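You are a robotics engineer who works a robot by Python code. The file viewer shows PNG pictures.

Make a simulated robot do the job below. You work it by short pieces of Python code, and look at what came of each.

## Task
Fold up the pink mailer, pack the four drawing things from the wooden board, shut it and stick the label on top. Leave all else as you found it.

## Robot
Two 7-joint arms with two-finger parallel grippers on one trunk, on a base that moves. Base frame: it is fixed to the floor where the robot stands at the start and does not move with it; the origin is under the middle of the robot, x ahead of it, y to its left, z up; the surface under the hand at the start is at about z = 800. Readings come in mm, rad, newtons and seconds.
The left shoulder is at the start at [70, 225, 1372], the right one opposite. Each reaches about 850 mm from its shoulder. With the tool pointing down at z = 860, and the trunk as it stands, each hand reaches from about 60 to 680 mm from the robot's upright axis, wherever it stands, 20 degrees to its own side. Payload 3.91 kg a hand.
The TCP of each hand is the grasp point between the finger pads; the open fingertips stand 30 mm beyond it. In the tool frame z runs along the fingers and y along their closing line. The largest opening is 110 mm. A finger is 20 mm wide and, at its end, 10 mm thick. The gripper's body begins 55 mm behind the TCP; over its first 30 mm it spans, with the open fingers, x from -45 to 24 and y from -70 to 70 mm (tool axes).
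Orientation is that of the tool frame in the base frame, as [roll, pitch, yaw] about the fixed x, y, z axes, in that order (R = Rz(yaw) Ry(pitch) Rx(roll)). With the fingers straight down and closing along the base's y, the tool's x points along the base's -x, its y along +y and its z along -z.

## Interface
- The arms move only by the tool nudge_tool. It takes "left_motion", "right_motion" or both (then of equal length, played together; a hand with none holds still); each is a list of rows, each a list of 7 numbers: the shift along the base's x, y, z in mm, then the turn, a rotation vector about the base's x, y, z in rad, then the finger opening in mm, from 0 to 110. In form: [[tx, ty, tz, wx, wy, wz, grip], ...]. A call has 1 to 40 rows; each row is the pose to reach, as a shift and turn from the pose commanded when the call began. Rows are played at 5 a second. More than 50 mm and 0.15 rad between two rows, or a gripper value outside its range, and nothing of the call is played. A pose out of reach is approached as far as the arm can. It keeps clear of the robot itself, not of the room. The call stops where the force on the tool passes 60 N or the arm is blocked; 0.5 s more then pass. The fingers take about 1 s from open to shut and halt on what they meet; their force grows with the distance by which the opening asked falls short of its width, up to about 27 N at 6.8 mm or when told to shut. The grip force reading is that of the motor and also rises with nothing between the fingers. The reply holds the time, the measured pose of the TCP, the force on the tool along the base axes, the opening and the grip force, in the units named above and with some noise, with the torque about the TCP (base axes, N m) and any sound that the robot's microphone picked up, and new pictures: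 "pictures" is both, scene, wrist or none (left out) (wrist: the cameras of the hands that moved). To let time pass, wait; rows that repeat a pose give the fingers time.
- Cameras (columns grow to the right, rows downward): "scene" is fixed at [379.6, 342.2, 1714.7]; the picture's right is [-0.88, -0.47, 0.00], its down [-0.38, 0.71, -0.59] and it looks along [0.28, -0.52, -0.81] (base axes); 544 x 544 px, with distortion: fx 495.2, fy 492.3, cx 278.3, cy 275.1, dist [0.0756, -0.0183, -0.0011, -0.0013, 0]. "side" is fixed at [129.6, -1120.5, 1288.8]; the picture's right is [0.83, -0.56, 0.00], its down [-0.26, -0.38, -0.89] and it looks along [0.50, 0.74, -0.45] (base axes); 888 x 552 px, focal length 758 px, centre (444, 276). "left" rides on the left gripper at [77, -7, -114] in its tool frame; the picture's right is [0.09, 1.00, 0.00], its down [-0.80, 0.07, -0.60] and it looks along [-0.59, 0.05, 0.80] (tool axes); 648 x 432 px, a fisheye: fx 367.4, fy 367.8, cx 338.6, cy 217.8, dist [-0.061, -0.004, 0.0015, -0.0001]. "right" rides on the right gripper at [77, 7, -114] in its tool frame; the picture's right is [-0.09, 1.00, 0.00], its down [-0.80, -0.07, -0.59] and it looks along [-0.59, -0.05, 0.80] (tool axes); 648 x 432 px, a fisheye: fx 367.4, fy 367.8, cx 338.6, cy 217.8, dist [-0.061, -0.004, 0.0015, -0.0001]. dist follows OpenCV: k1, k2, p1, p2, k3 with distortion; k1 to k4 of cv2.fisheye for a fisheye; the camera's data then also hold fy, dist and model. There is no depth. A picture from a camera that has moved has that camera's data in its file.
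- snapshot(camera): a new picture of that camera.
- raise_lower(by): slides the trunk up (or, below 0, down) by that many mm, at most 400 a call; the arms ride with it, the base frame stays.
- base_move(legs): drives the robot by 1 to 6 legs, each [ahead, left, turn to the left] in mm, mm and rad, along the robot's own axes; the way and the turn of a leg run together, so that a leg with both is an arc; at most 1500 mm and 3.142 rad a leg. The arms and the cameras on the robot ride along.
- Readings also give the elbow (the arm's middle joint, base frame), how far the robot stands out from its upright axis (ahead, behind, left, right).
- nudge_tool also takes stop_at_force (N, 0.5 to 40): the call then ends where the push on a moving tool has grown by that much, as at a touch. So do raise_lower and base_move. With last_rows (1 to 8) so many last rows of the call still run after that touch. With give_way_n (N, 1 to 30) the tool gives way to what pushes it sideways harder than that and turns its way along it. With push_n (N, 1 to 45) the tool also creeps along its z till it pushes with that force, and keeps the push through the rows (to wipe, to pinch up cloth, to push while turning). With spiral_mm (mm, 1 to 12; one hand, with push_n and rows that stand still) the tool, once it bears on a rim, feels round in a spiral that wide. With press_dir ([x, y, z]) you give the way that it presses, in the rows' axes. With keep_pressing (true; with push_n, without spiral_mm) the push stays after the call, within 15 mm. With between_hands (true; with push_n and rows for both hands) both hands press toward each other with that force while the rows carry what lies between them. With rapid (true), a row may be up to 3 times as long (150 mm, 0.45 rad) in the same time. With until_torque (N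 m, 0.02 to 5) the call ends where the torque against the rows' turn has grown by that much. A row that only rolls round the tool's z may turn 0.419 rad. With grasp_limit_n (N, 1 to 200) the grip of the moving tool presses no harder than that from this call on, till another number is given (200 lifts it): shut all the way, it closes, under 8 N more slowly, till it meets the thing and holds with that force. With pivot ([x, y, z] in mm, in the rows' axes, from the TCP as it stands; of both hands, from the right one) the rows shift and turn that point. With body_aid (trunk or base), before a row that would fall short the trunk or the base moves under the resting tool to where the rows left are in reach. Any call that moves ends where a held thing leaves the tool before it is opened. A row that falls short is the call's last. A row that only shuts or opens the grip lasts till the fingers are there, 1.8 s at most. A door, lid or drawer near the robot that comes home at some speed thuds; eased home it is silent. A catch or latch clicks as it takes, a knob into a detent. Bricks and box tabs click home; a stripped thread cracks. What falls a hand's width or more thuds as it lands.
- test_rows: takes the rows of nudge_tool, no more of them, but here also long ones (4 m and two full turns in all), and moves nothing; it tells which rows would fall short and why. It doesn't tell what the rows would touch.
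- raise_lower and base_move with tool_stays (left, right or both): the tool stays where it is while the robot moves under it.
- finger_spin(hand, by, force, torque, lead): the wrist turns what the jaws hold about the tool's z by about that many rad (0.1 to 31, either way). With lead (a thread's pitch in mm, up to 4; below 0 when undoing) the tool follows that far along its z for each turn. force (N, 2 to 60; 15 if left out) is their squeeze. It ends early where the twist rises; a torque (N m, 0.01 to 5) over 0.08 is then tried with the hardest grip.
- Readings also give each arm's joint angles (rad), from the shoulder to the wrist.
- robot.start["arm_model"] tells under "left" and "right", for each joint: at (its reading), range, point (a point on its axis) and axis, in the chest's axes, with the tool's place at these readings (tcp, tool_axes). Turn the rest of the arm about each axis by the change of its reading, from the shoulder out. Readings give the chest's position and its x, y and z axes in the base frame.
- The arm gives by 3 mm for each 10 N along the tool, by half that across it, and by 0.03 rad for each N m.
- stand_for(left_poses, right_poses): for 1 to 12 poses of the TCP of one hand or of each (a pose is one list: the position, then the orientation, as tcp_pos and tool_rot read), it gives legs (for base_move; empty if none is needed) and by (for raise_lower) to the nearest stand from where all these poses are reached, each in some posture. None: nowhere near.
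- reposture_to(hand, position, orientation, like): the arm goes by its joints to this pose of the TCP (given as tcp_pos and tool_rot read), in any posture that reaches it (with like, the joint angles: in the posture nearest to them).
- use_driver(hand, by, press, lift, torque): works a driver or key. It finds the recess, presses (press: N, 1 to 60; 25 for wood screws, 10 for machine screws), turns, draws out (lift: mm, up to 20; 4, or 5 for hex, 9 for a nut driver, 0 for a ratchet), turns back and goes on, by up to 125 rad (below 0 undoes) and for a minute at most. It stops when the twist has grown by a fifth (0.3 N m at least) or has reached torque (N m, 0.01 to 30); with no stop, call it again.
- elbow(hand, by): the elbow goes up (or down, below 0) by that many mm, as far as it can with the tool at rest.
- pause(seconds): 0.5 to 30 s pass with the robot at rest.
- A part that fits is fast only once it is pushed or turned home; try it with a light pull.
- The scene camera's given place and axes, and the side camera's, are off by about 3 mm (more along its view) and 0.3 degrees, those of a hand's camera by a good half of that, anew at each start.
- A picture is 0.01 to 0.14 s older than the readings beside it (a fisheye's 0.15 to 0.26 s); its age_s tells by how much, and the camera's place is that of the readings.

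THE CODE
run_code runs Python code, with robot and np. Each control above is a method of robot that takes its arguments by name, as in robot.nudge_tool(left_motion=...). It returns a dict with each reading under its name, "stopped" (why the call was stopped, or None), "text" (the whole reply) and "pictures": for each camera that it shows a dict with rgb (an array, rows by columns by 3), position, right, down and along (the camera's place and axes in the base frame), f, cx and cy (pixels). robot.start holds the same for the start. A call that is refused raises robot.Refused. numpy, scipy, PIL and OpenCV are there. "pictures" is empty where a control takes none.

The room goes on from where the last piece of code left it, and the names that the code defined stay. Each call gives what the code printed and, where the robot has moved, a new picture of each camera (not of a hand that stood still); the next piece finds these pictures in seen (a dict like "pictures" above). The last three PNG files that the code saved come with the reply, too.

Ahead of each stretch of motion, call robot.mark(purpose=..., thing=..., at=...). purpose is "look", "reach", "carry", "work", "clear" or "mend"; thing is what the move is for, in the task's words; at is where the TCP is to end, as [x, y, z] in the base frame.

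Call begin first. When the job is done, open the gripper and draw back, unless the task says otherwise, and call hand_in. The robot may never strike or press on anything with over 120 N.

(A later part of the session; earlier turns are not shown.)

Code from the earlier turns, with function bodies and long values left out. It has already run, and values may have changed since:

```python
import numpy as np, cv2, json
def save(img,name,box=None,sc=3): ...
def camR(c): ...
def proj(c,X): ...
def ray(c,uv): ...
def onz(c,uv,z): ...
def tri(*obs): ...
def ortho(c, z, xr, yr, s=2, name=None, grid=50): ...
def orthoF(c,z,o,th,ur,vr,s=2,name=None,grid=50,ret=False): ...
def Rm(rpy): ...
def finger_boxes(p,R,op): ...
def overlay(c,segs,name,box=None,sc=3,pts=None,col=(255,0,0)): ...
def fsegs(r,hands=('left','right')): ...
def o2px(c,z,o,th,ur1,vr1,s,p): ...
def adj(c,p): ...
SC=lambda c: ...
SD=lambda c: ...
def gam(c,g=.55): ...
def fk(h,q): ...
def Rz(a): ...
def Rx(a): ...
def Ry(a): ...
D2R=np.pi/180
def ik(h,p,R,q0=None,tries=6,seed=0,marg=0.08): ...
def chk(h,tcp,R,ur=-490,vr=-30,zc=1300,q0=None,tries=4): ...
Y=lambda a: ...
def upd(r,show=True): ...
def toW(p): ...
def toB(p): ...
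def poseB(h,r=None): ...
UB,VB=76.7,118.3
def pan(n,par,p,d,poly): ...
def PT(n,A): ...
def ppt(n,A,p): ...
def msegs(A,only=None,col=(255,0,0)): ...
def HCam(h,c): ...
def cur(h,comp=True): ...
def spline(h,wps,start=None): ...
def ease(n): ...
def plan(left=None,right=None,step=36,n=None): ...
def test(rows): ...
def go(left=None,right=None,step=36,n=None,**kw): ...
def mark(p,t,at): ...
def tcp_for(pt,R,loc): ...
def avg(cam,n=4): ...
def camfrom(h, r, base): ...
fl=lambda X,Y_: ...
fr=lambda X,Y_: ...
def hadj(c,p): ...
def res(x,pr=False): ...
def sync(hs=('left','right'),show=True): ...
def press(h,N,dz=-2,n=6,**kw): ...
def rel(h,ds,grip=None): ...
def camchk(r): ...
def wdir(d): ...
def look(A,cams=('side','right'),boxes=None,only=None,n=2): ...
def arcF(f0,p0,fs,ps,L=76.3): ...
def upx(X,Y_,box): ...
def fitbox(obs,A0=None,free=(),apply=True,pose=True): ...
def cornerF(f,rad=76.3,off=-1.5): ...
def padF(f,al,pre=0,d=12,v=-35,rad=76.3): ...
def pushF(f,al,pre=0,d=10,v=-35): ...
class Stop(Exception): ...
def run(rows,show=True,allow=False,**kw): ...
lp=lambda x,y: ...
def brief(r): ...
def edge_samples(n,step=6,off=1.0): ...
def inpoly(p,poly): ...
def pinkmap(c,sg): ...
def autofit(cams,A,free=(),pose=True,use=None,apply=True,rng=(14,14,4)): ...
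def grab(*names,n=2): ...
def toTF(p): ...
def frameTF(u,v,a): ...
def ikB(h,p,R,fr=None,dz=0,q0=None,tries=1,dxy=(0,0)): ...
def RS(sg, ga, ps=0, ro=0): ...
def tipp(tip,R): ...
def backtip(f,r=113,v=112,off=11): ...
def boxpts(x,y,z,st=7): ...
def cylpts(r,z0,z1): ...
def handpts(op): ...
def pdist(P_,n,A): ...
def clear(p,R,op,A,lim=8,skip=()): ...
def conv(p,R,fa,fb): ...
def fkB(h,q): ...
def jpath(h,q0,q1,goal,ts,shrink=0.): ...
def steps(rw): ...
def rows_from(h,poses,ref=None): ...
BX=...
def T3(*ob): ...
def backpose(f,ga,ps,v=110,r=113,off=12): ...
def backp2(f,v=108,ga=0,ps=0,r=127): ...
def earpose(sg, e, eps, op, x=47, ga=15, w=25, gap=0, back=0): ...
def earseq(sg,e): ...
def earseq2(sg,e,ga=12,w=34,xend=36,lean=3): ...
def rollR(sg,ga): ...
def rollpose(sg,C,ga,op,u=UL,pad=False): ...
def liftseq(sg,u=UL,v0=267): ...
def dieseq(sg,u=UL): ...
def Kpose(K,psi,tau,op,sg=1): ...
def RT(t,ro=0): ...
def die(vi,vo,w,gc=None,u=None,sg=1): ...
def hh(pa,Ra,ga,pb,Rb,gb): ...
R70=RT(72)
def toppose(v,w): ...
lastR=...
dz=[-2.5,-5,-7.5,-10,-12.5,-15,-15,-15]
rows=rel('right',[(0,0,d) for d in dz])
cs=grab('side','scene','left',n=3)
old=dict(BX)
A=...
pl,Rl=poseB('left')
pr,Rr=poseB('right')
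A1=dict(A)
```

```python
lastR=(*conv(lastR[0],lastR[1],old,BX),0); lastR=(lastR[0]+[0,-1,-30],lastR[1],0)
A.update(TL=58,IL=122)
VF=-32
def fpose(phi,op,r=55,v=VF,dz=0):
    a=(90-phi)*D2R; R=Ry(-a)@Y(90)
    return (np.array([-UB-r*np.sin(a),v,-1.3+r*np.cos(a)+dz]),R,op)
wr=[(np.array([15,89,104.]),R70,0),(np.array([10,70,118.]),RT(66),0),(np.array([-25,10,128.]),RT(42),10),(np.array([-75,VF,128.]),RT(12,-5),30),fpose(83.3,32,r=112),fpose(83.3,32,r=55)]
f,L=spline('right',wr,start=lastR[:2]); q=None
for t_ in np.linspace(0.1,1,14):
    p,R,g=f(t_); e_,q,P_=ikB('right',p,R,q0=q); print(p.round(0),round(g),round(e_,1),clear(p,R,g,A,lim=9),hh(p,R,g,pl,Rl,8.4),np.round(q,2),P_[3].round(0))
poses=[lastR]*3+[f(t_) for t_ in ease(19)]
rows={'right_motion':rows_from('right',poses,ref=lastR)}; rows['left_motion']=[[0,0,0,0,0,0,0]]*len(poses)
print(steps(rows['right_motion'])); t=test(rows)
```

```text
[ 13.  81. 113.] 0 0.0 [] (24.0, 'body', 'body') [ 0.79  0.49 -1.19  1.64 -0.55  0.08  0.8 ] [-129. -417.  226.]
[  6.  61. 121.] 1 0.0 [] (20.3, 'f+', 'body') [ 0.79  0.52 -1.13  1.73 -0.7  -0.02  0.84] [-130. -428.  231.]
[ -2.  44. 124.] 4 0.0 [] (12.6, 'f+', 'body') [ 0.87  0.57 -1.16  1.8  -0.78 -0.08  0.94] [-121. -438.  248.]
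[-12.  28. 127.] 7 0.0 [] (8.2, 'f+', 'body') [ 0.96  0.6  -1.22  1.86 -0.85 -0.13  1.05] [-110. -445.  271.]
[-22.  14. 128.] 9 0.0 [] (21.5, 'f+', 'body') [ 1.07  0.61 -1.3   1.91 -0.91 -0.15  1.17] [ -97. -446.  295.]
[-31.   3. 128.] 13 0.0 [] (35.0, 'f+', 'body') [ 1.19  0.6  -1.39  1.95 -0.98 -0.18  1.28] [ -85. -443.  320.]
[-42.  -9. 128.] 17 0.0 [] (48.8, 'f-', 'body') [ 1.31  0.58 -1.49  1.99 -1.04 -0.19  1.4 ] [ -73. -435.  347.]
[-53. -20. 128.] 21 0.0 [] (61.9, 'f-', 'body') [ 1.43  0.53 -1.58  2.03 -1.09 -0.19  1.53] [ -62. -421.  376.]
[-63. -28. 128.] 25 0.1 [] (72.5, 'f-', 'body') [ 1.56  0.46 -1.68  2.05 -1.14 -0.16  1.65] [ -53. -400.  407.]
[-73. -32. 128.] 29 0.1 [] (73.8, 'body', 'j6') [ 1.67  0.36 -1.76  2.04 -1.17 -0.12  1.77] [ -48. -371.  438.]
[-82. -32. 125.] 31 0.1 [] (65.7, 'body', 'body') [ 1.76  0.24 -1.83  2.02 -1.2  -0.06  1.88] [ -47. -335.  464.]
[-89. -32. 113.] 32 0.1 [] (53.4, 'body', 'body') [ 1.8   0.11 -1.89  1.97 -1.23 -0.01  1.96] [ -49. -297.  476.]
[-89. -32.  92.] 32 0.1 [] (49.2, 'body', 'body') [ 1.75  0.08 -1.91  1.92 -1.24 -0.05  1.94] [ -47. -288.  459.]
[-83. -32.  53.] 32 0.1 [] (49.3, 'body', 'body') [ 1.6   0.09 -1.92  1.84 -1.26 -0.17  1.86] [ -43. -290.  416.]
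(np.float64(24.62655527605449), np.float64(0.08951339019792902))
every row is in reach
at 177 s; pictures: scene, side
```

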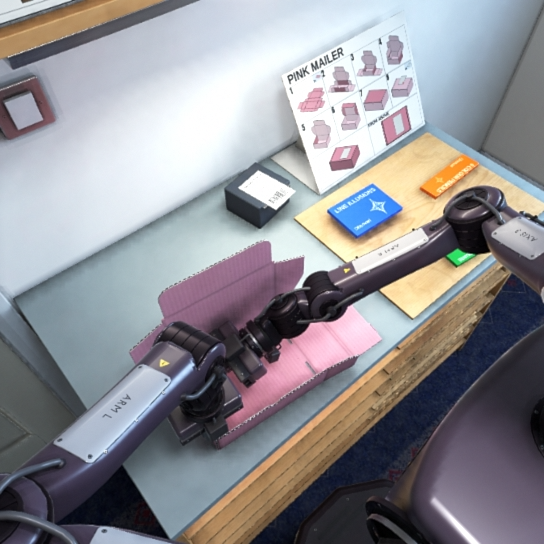

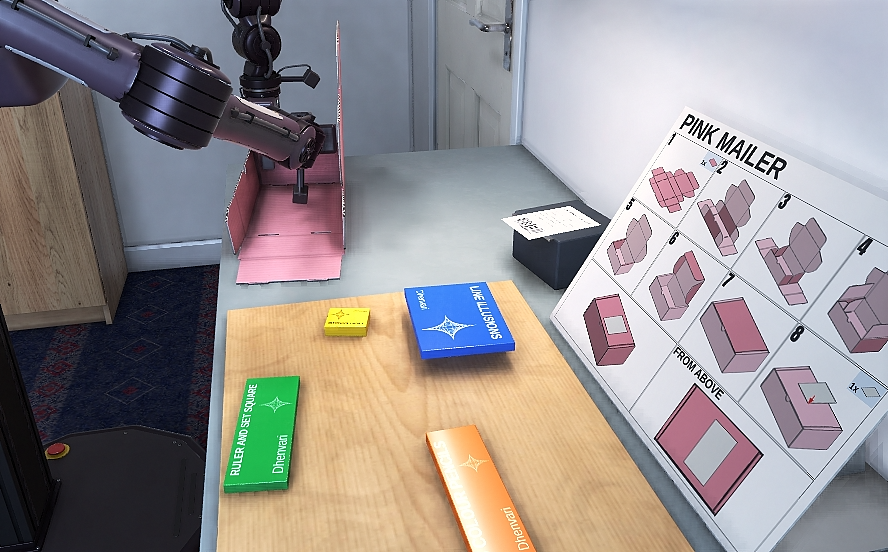

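```python
wr=[(np.array([15,89,104.]),R70,0),(np.array([13,58,114.]),RT(68),0),(np.array([-12,-4,124.]),RT(44),10),(np.array([-72,VF,128.]),RT(12,-5),30),fpose(83.3,32,r=112),fpose(83.3,32,r=48)]
f,L=spline('right',wr,start=lastR[:2])
print(min(hh(*f(t_),pl,Rl,8.4) for t_ in np.linspace(0.1,.7,13)))
poses=[lastR]*3+[f(t_) for t_ in ease(19)]+[wr[-1]]
rows={'right_motion':rows_from('right',poses,ref=lastR)}; rows['left_motion']=[[0,0,0,0,0,0,0]]*len(poses)
t=test(rows)
if 'every row' in t['text']:
    mark('mend','pink mailer: set the front wall upright',poses[-1][0])
    r=run(rows); lastR=poses[-1]
    cs=grab('side','scene')
    old=dict(BX); old['c']=BX['c'].copy()
    A=autofit(cs[:2],A,free=('B','lid','F'),pose=True,use=['base','SR','IR','TR','B','lid','tuck','dL','dR','F','eFR','eBR'])
    lastR=(*conv(lastR[0],lastR[1],old,BX),32); print(poseB('left')[0],poseB('right')[0])
    cams=look(A,cams=('side','right'),boxes=[(210,100,390,290),None])
```

```text
(23.9, 'f+', 'body')
every row is in reach
t 182.6 stopped: None
  left p [-54.9 116.8  66. ] zyx [-180.     0.1    0. ] F [0.4 1.1 0. ]  T [-0.09 -0.06  0.03] op 8.7 g 27.3 q [ 1.79  0.72 -2.13  2.02 -1.13 -0.02 -0.44]
  right p [-83.8 -31.8  48.3] zyx [90.1 -6.3 -0. ] F [-0.3 -0.1 -0.4]  T [-0.    0.02  0.  ] op 31.6 g 0.0 q [ 1.7   0.04 -2.02  1.86 -1.14 -0.11  1.91]
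  | stops so far: 2, the hardest at 89 N
autofit shift [-0.07  1.03 -0.22] {'B': 85.7, 'lid': 2.0, 'F': 83.2} -221
[-55.31 115.56  65.97] [-83.6  -33.17  48.27]
at 183 s; pictures: scene, right, side, a.png, b.png
```

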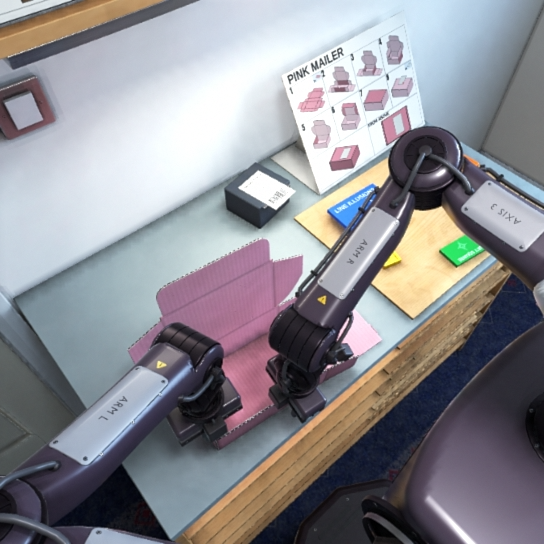

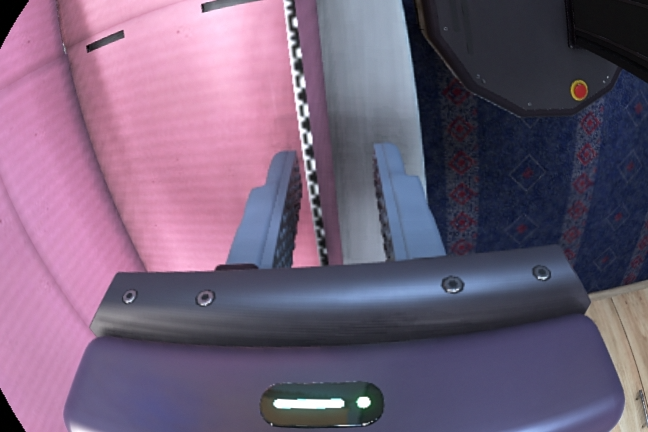

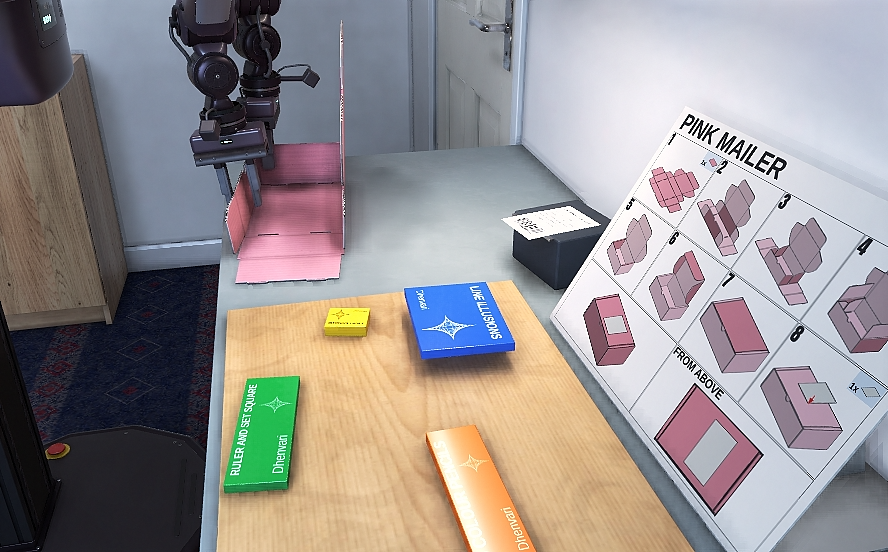

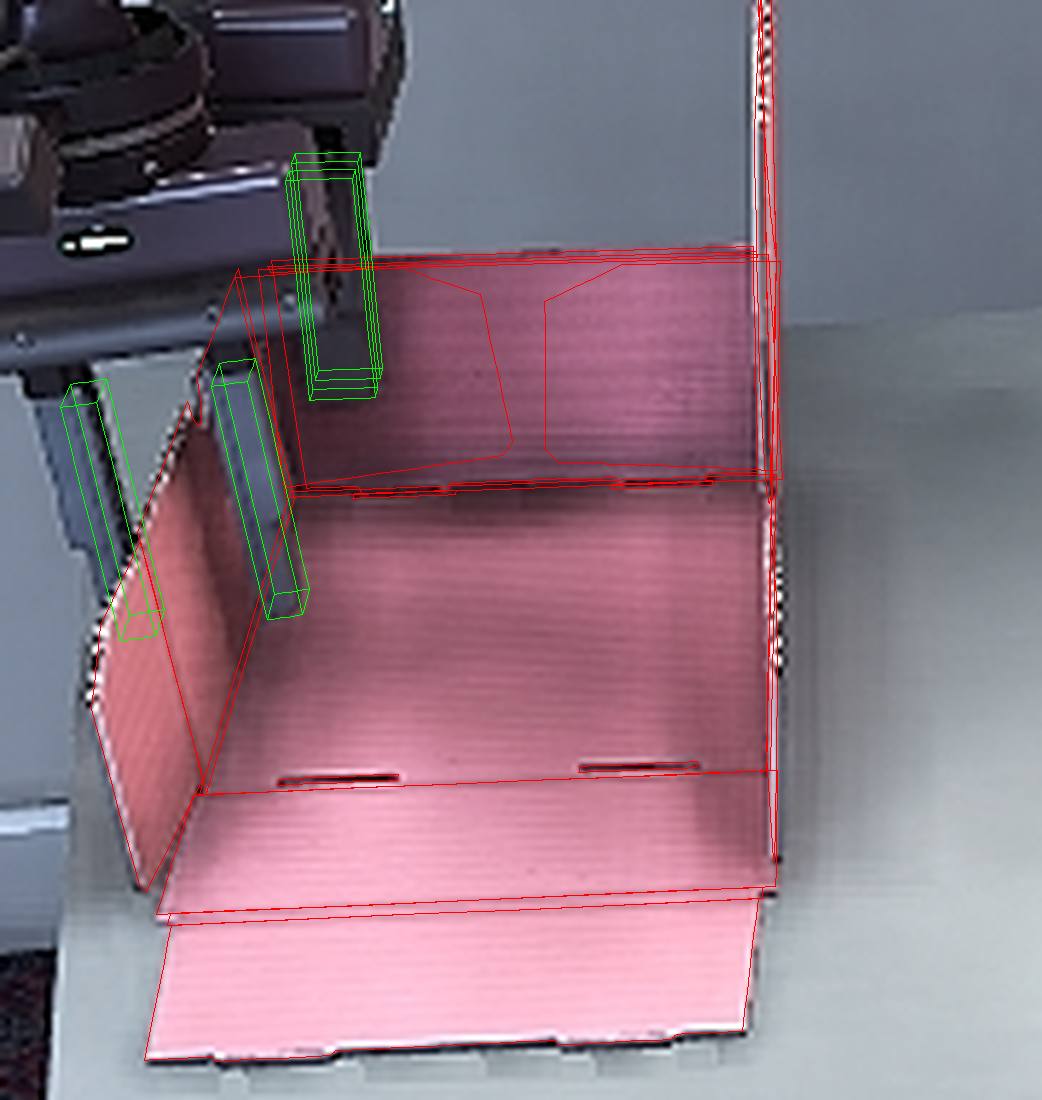

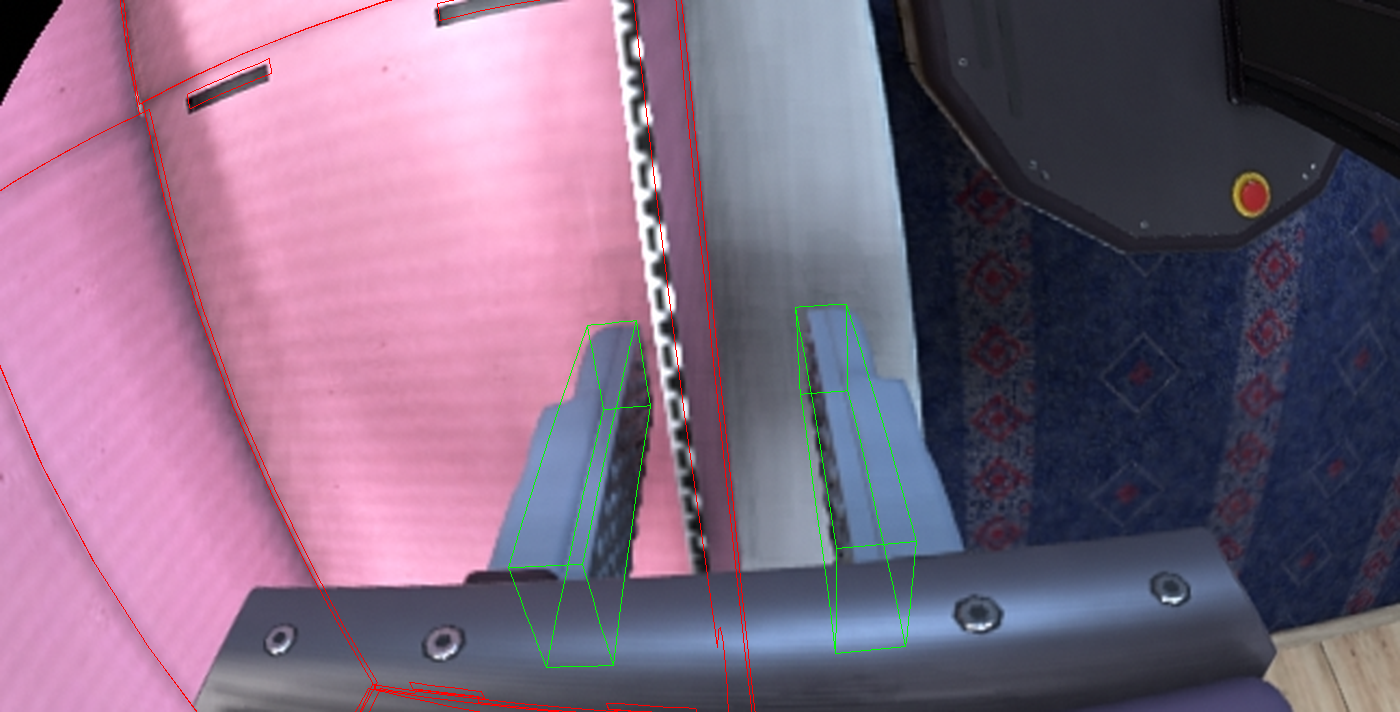

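```python
pr,Rr=poseB('right')
poses=[fpose(83.3,12,r=48),fpose(83.3,0,r=48),fpose(83.3,0,r=48),fpose(83.5,0,r=48,dz=-3)]+[fpose(ph,0,r=48,dz=-5) for ph in (85,87,89,91,92.5,92.5,92.5)]
rows={'right_motion':rows_from('right',poses,ref=(pr,Rr))}
mark('work','pink mailer: front wall upright',poses[-1][0])
r=run(rows); lastR=poses[-1]
cs=grab('side','scene')
old=dict(BX); old['c']=BX['c'].copy(); A['F']=88
A=autofit(cs[:2],A,free=('B','lid','F'),pose=True,use=['base','SR','IR','TR','B','lid','tuck','dL','dR','F','eFR','eBR'])
lastR=(*conv(lastR[0],lastR[1],old,BX),0); print(poseB('left')[0],poseB('right')[0])
cams=look(A,cams=('side','right'),boxes=[(210,100,390,290),None])
```

```text
t 185.0 stopped: None
  left p [-55.5 115.3  65.8] zyx [-180.     0.2   -0. ] F [ 1.8  0.4 -0.4] Fm [ 2.48  0.45 -0.27] T [-0.02  0.08 -0.04] op 8.7 g 27.2 q [ 1.79  0.72 -2.13  2.01 -1.13 -0.02 -0.45]
  right p [-76.4 -31.9  46.7] zyx [90.   1.4  0.1] F [-5.7 -1.9 15.2] Fm [-4.9  -1.57 15.26] T [-0.02 -0.58 -0.08] op 2.7 g 27.6 q [ 1.67  0.09 -2.    1.77 -1.13  0.03  1.79]
  | stops so far: 2, the hardest at 89 N
autofit shift [-2.68 -0.81 -0.07] {'B': 84.3, 'lid': 3.2, 'F': 90.2} -207
[-52.99 116.07  65.77] [-73.71 -31.23  46.67]
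at 185 s; pictures: scene, right, side, a.png, b.png
```

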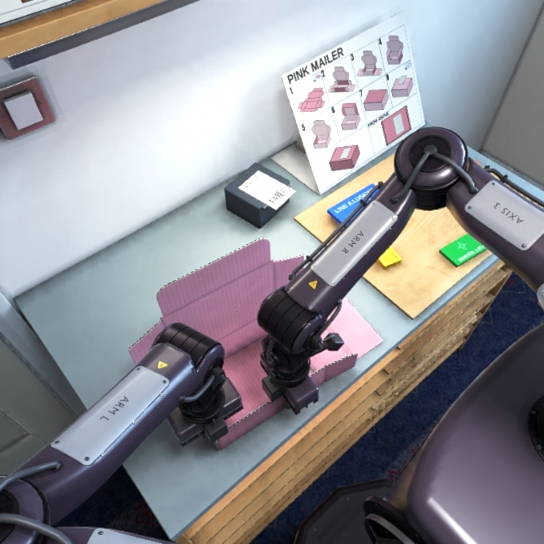

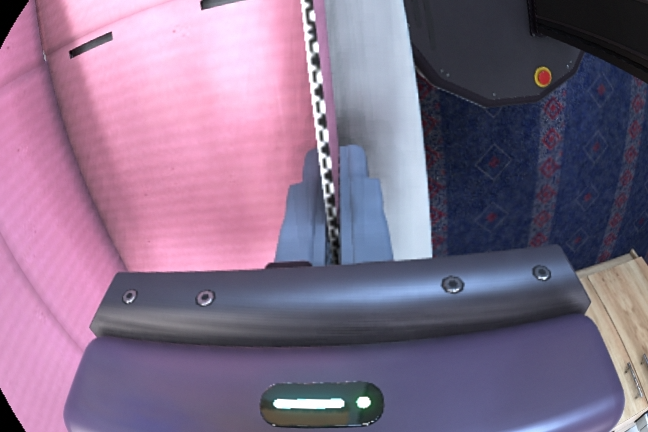

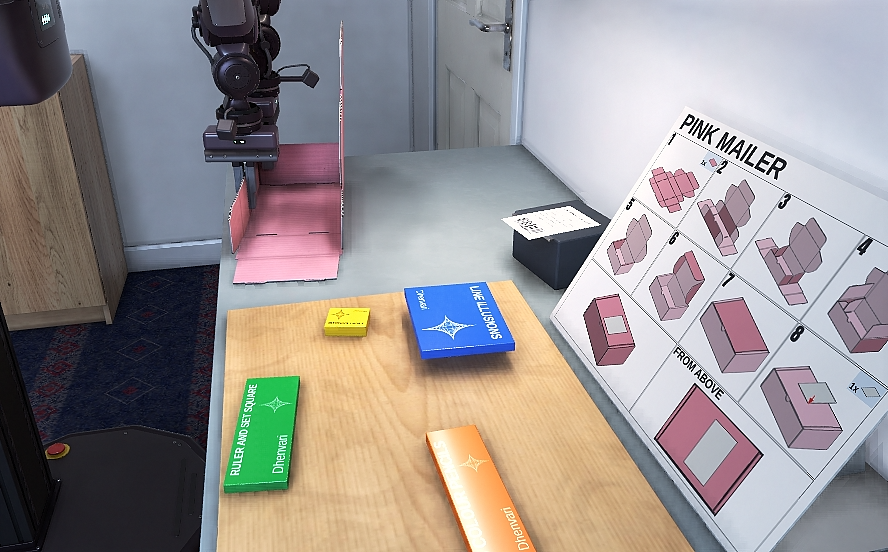

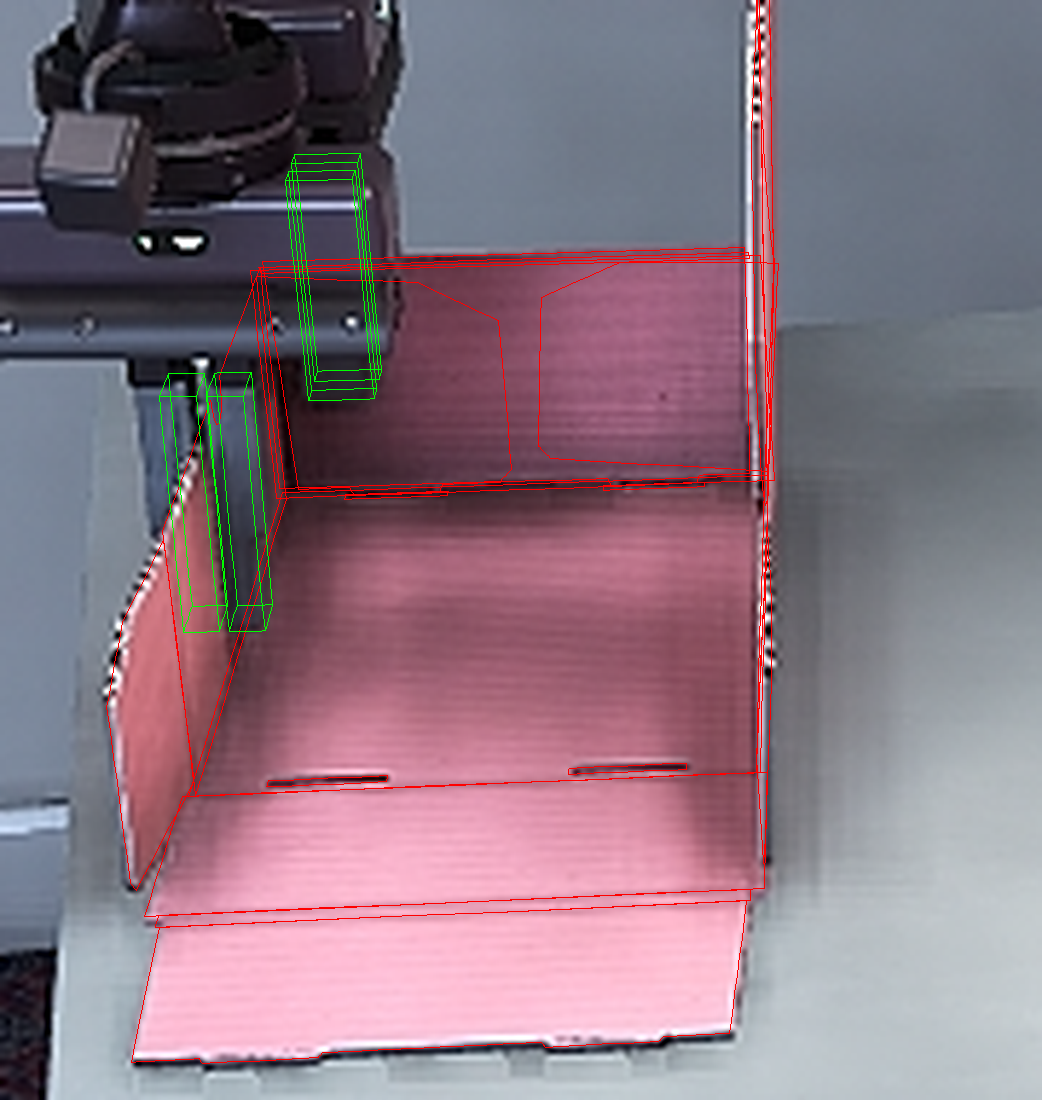

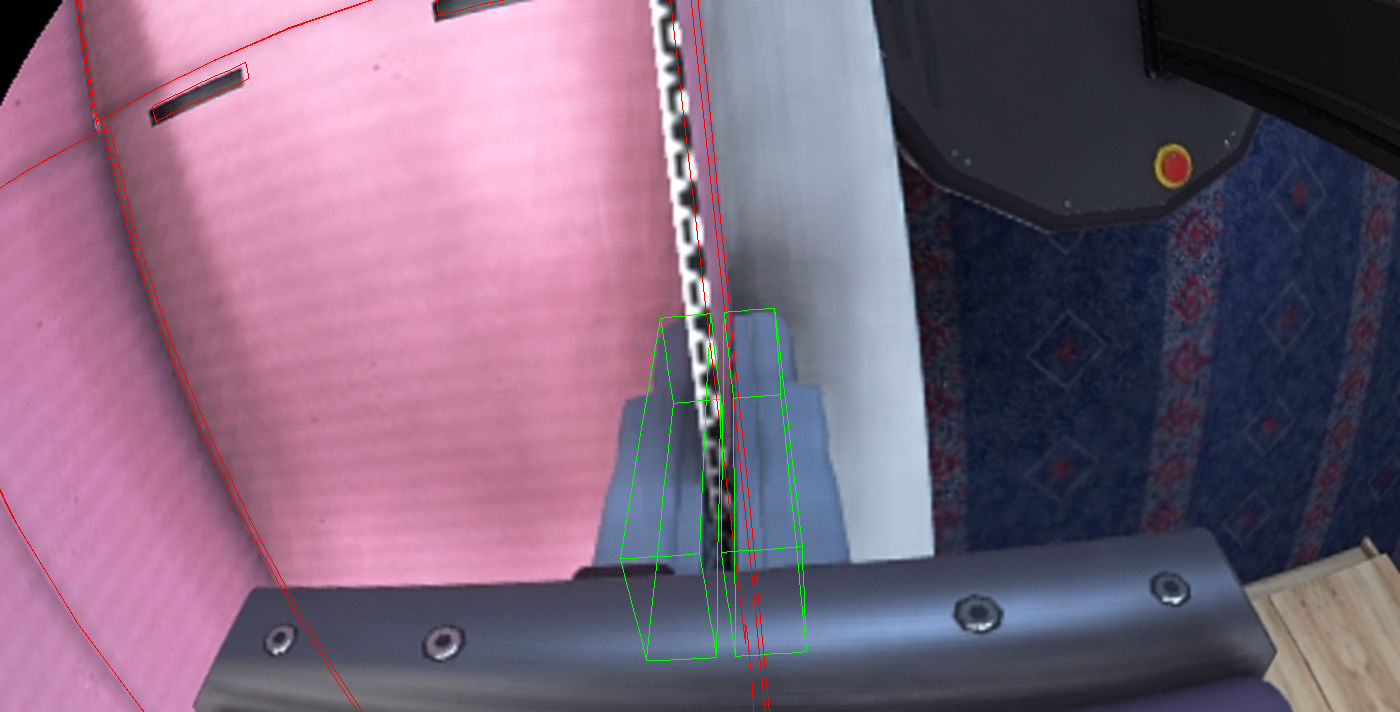

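```python
pl,Rl=poseB('left'); piv=pl+[0,0,-10]
def tl(e,dz): Q=Rx(e*D2R); return (piv+Q@(pl-piv)+[0,0,dz],Q@Rl,0)
poses=[tl(1.7,-1),tl(3.5,-3)]+[tl(3.5,-d) for d in (5,7,9,11,13,14,14,14)]
rows={'left_motion':rows_from('left',poses,ref=(pl,Rl))}
mark('work','pink mailer: press the left wall home',poses[-1][0])
r=run(rows,stop_at_force=40); lastL=poses[-1]
cs=grab('side','scene','left',n=3)
autofit(cs[:2],A,free=('B','lid','F'),pose=True,use=['base','SR','IR','TR','B','lid','tuck','dL','dR','F','eFR','eBR'],apply=False)
save(cs[0]['rgb'],'a.png',(250,135,350,200),13)
```

```text
t 187.2 stopped: None
  left p [-52.6 115.8  65.1] zyx [179.8   0.2   1.9] F [-4.7  7.  36.8] Fm [-5.72  6.47 35.74] T [-0.77  0.23 -0.02] op 9.2 g 27.0 q [ 1.78  0.69 -2.13  1.99 -1.15 -0.02 -0.44]
  right p [-73.7 -31.2  46.7] zyx [90.1  1.4  0.1] F [-0.1 -1.4 13.1] Fm [-1.26 -1.79 13.85] T [-0.03 -0.5  -0.04] op 2.7 g 27.5 q [ 1.66  0.08 -2.01  1.76 -1.12  0.04  1.78]
  | stops so far: 2, the hardest at 89 N
autofit shift [0.06 0.03 0.  ] {'B': 83.9, 'lid': 3.8, 'F': 90.1} -209
at 187 s; pictures: scene, side, a.png
```

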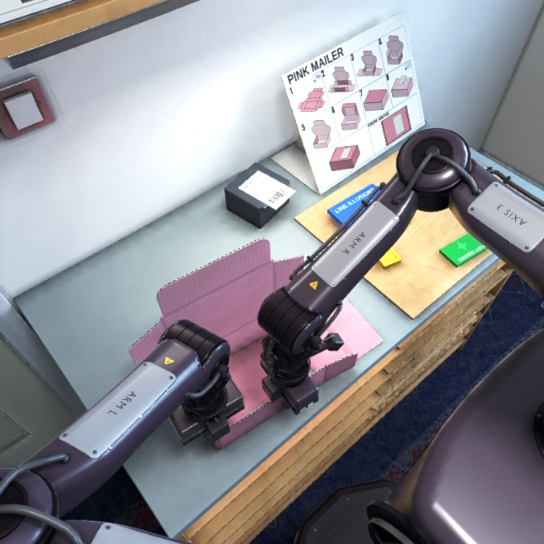

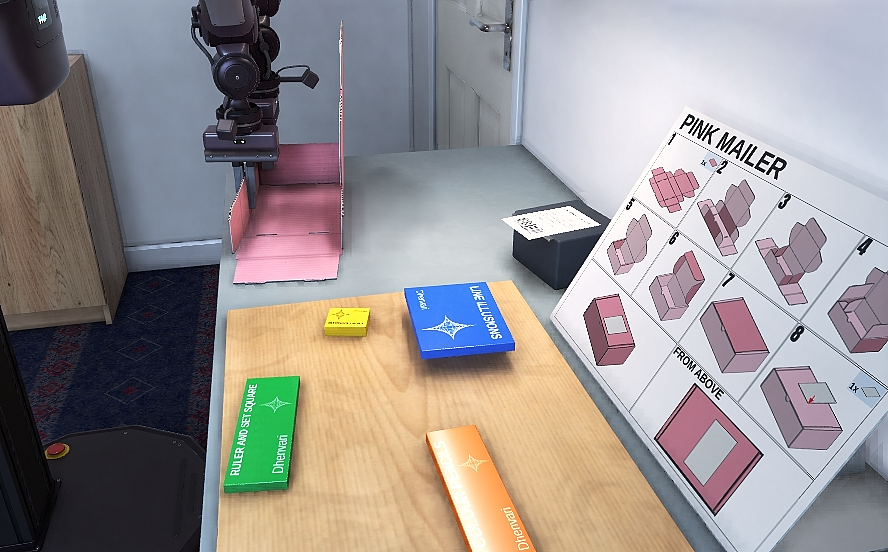

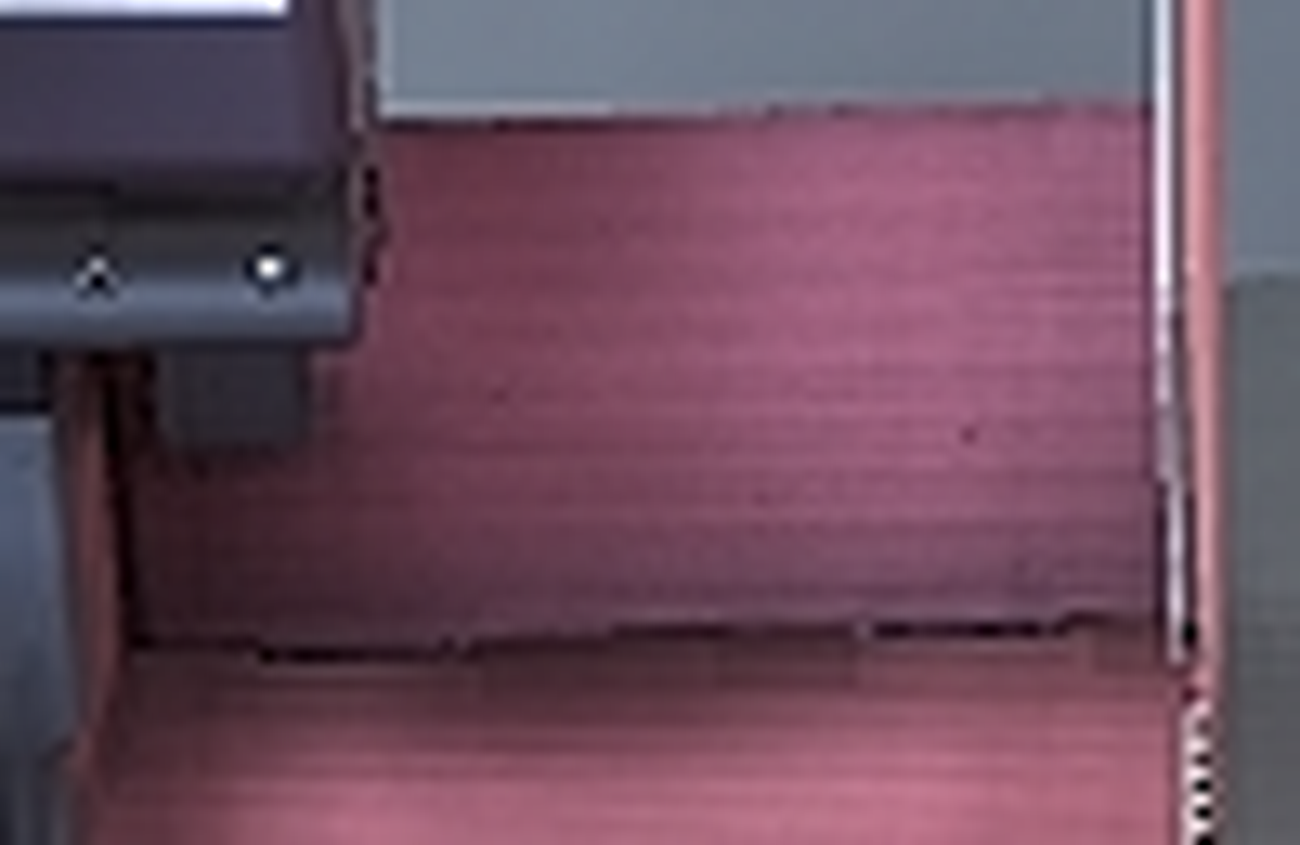

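```python
poses=[(*tl(3.5,-d)[:2],5.0) for d in (14,14,15,16,17,18,18,18)]
rows={'left_motion':rows_from('left',poses,ref=lastL)}
mark('work','pink mailer: press the left wall home',poses[-1][0])
r=run(rows); lastL=poses[-1]
cs=grab('side','scene','left',n=3)
autofit(cs[:2],A,free=('B','lid','F'),pose=True,use=['base','SR','IR','TR','B','lid','tuck','dL','dR','F','eFR','eBR'],apply=False)
save(cs[0]['rgb'],'a.png',(250,135,350,200),13); save(cs[2]['rgb'],'c.png',(280,0,400,240),4)
```

```text
t 189.9 stopped: None
  left p [-50.2 115.4  57.9] zyx [-179.9   -0.2    2. ] F [-1.8  4.6 23.5] Fm [-0.6   5.15 23.33] T [-0.71  0.01 -0.09] op 9.5 g 16.3 q [ 1.76  0.68 -2.13  1.98 -1.14 -0.05 -0.44]
  right p [-72.2 -31.1  46.7] zyx [90.   1.4  0.2] F [-0.7 -0.5 13.9] Fm [-0.24 -0.63 13.37] T [-0.05 -0.49 -0.12] op 2.7 g 27.0 q [ 1.67  0.09 -2.01  1.76 -1.12  0.04  1.78]
  | stops so far: 2, the hardest at 89 N
autofit shift [ 1.99  0.24 -0.23] {'B': 83.5, 'lid': 4.4, 'F': 90.0} -209
at 190 s; pictures: scene, left, side, a.png, c.png
```

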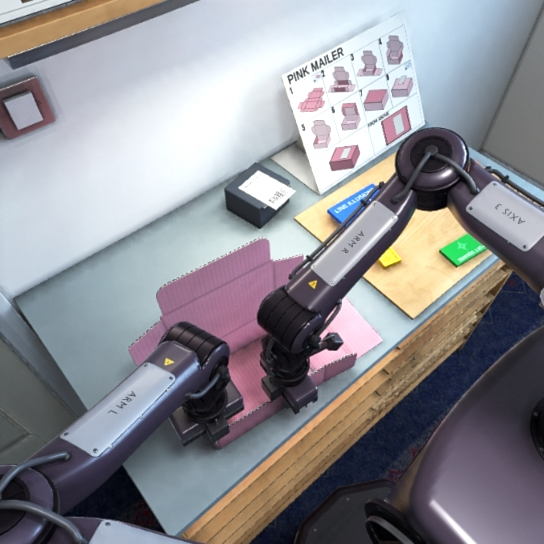

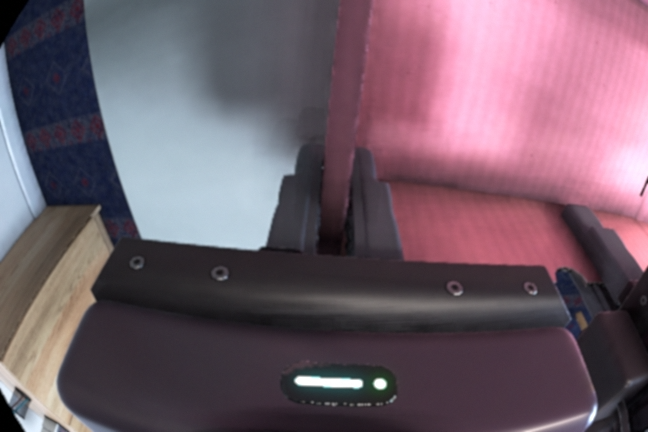

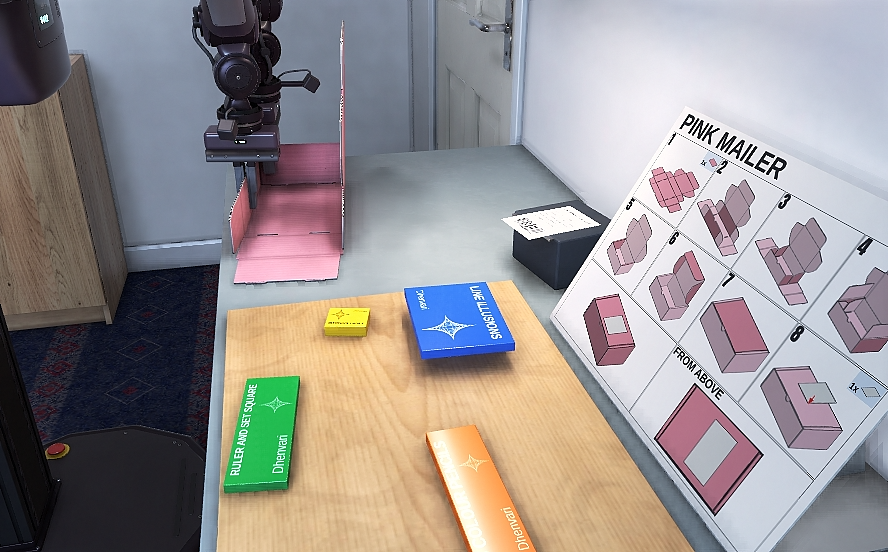

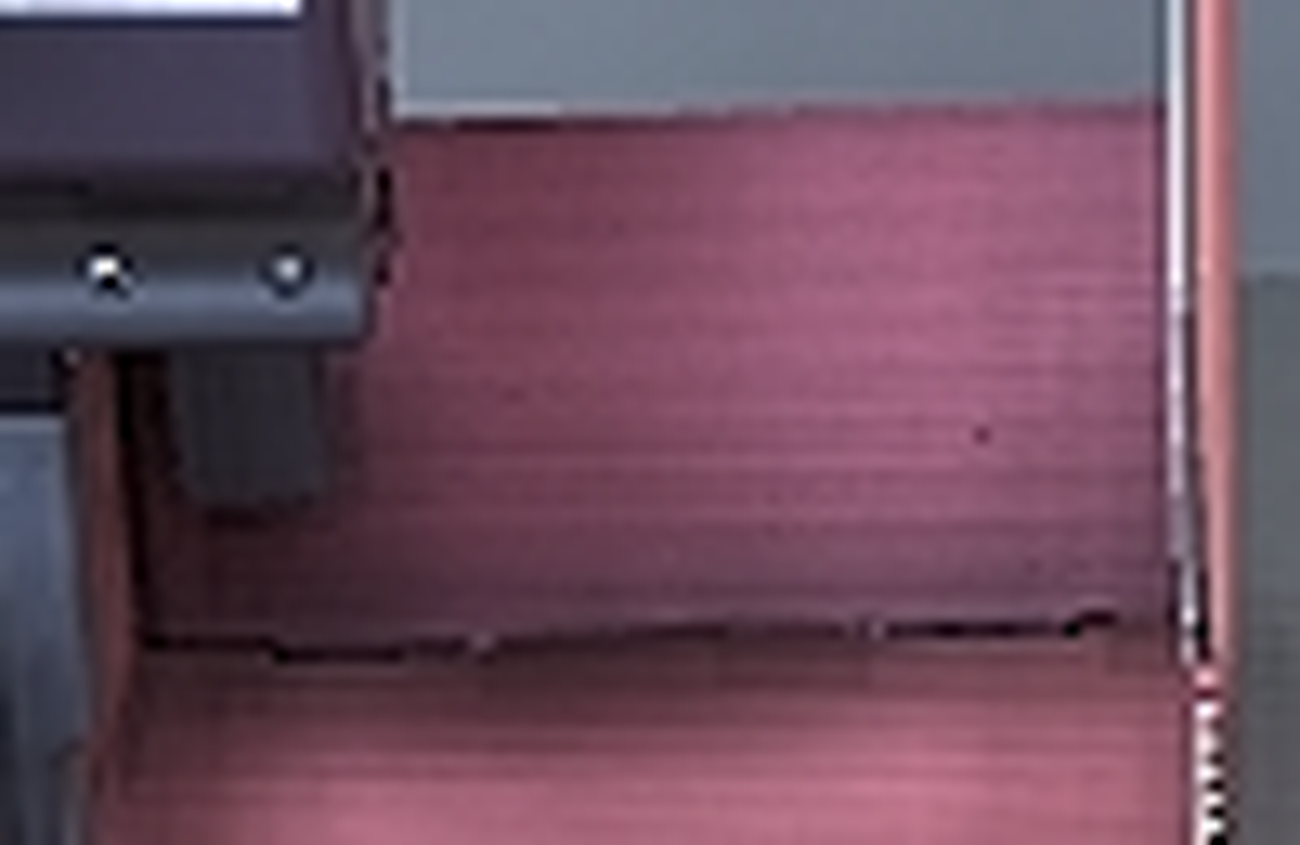

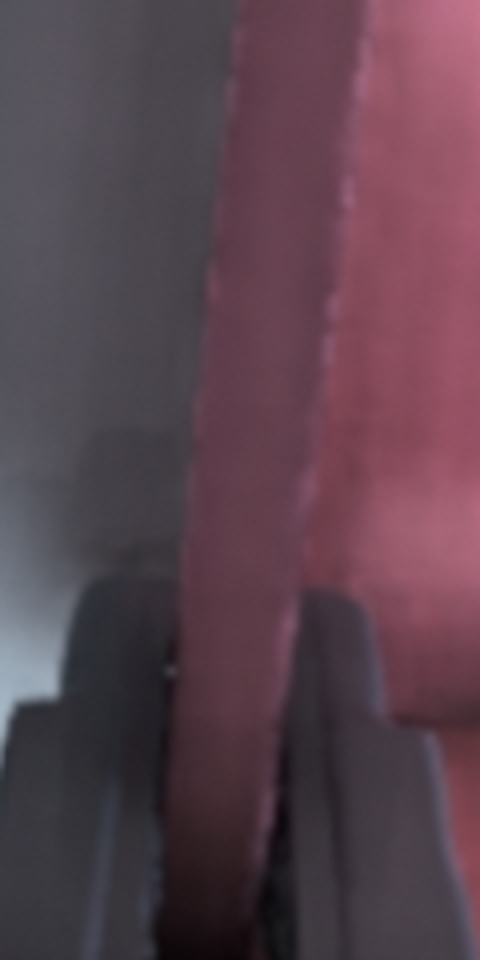

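```python
old=dict(BX); old['c']=BX['c'].copy()
A=autofit(cs[:2],A,free=('F',),pose=True,use=['base','SR','IR','TR','F','eFR'])
lastL=(*conv(lastL[0],lastL[1],old,BX),5.0)
A['lid']=0.7; A['B']=86
A=autofit(cs[1:2],A,free=('B',),pose=False,use=['B','lid','tuck','dL','dR','eBR'])
autofit(cs[1:2],A,free=('B','lid'),pose=False,use=['B','lid','tuck','dL','dR','eBR'])
print(poseB('left')[0],poseB('right')[0])
cams=look(A,cams=('side','scene','right'),boxes=[(300,100,390,260),(120,220,330,420),(0,0,330,330)],n=4)
```

```text
autofit shift [ 2.69 -0.12 -0.39] {'F': 89.7} -110
autofit shift [0. 0. 0.] {'B': 86.4} -90
autofit shift [0. 0. 0.] {'B': 83.7, 'lid': 4.4} -92
[-53.72 115.14  57.87] [-74.68 -31.49  46.67]
at 190 s; pictures: a.png, b.png, c.png
```

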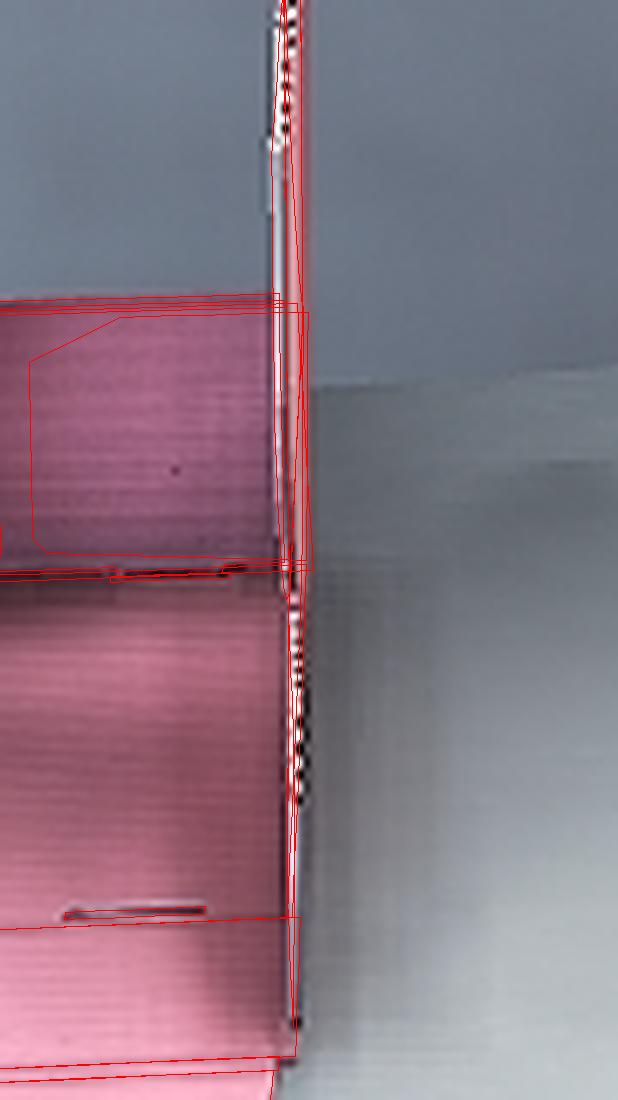

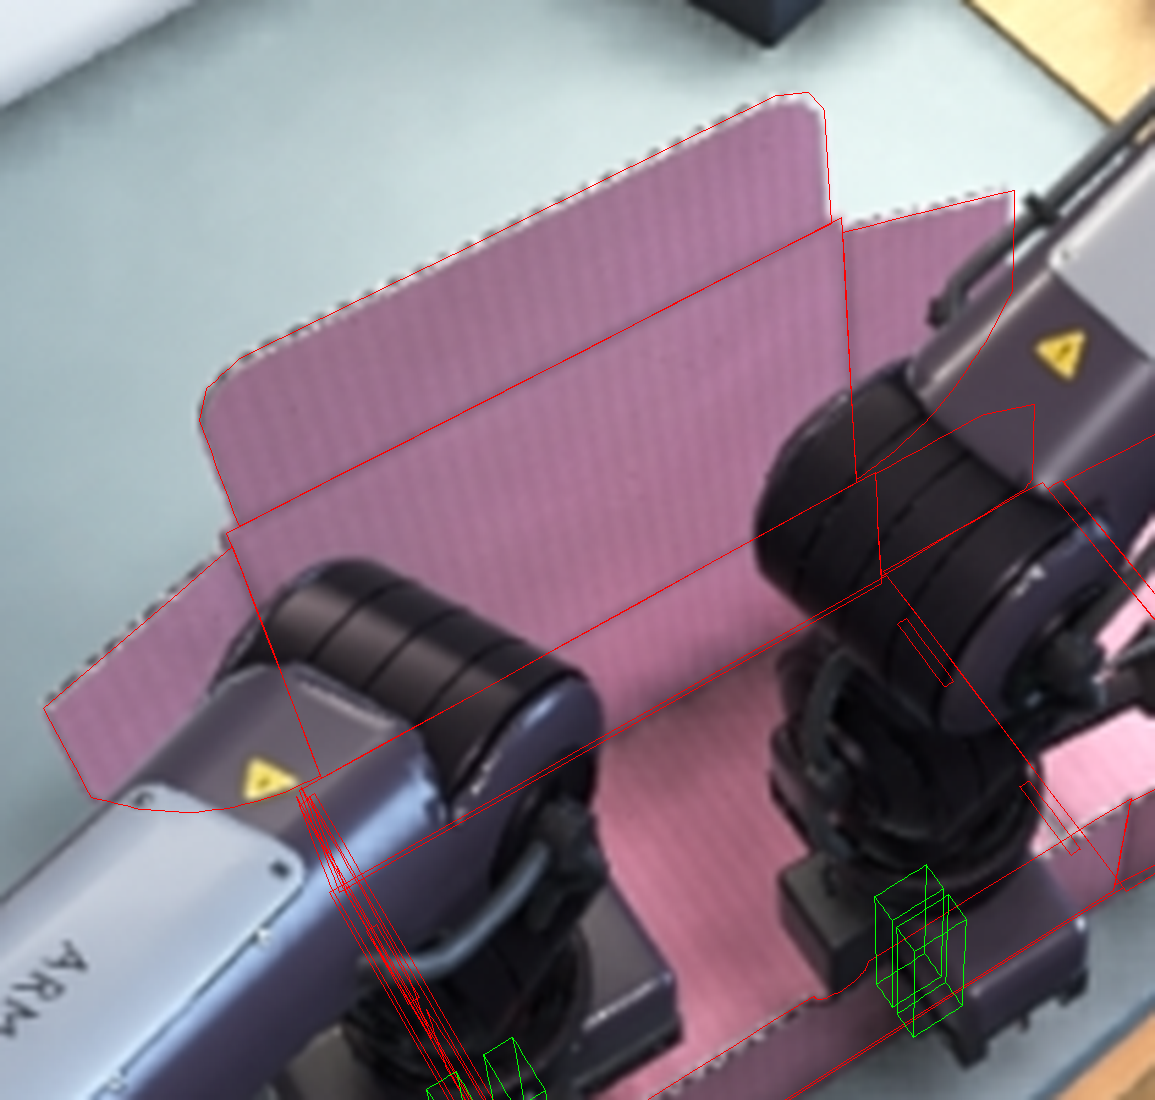

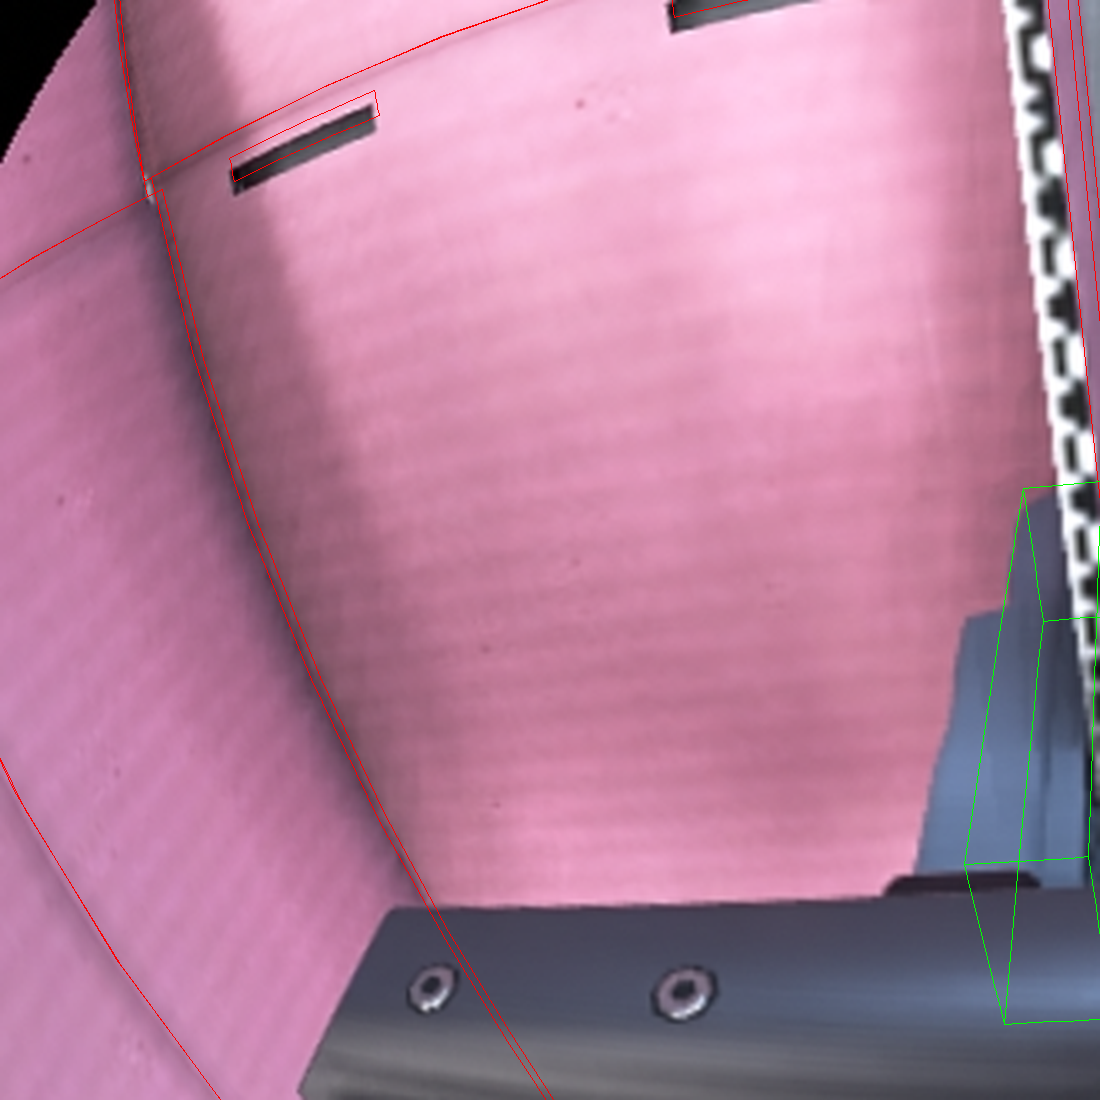

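```python
pl,Rl=poseB('left'); pr,Rr=poseB('right'); lastR=(*conv(lastR[0],lastR[1],old,BX),0)
tgtL=(pl+[0,0,-2.5],Rx(0.7*D2R)@Rl,4.0)
R70=RT(69); UP=16
wr=[(pr+[-1,0,0],Y(90),28),(pr+[-2,0,60],Y(90),28),(np.array([-66,VF,124.]),RT(12),16),(np.array([-10,-4,122.]),RT(46),0),(np.array([13,56,114.]),RT(66),0),toppose(108,92),toppose(115,85)]
f,L=spline('right',wr,start=(pr,Rr))
print(min(hh(*f(t_),pl,Rl,9.5) for t_ in np.linspace(0.3,1,22)), hh(*toppose(115,70),pl,Rl,9.5))
for t_ in np.linspace(.1,1,10): print(clear(*f(t_),A,lim=7))
poses=[(pr+[0,0,-2],Rr,28),(pr,Y(90),28)]+[f(t_) for t_ in ease(20)][1:]+[wr[-1]]
rows={'right_motion':rows_from('right',poses,ref=lastR),'left_motion':rows_from('left',[tgtL]*len(poses),ref=lastL)}
print(steps(rows['right_motion'])); t=test(rows)
```

```text
(10.8, 'body', 'body') (11.3, 'body', 'body')
[]
[]
[]
[]
[]
[]
[]
[]
[]
[('f+', 'TL', 5.8), ('f+', 'IL', 6.8), ('f-', 'TL', 5.8), ('f-', 'IL', 6.8)]
(np.float64(34.00879608027499), np.float64(0.08651716415557367))
every row is in reach
at 190 s; pictures: scene, side
```

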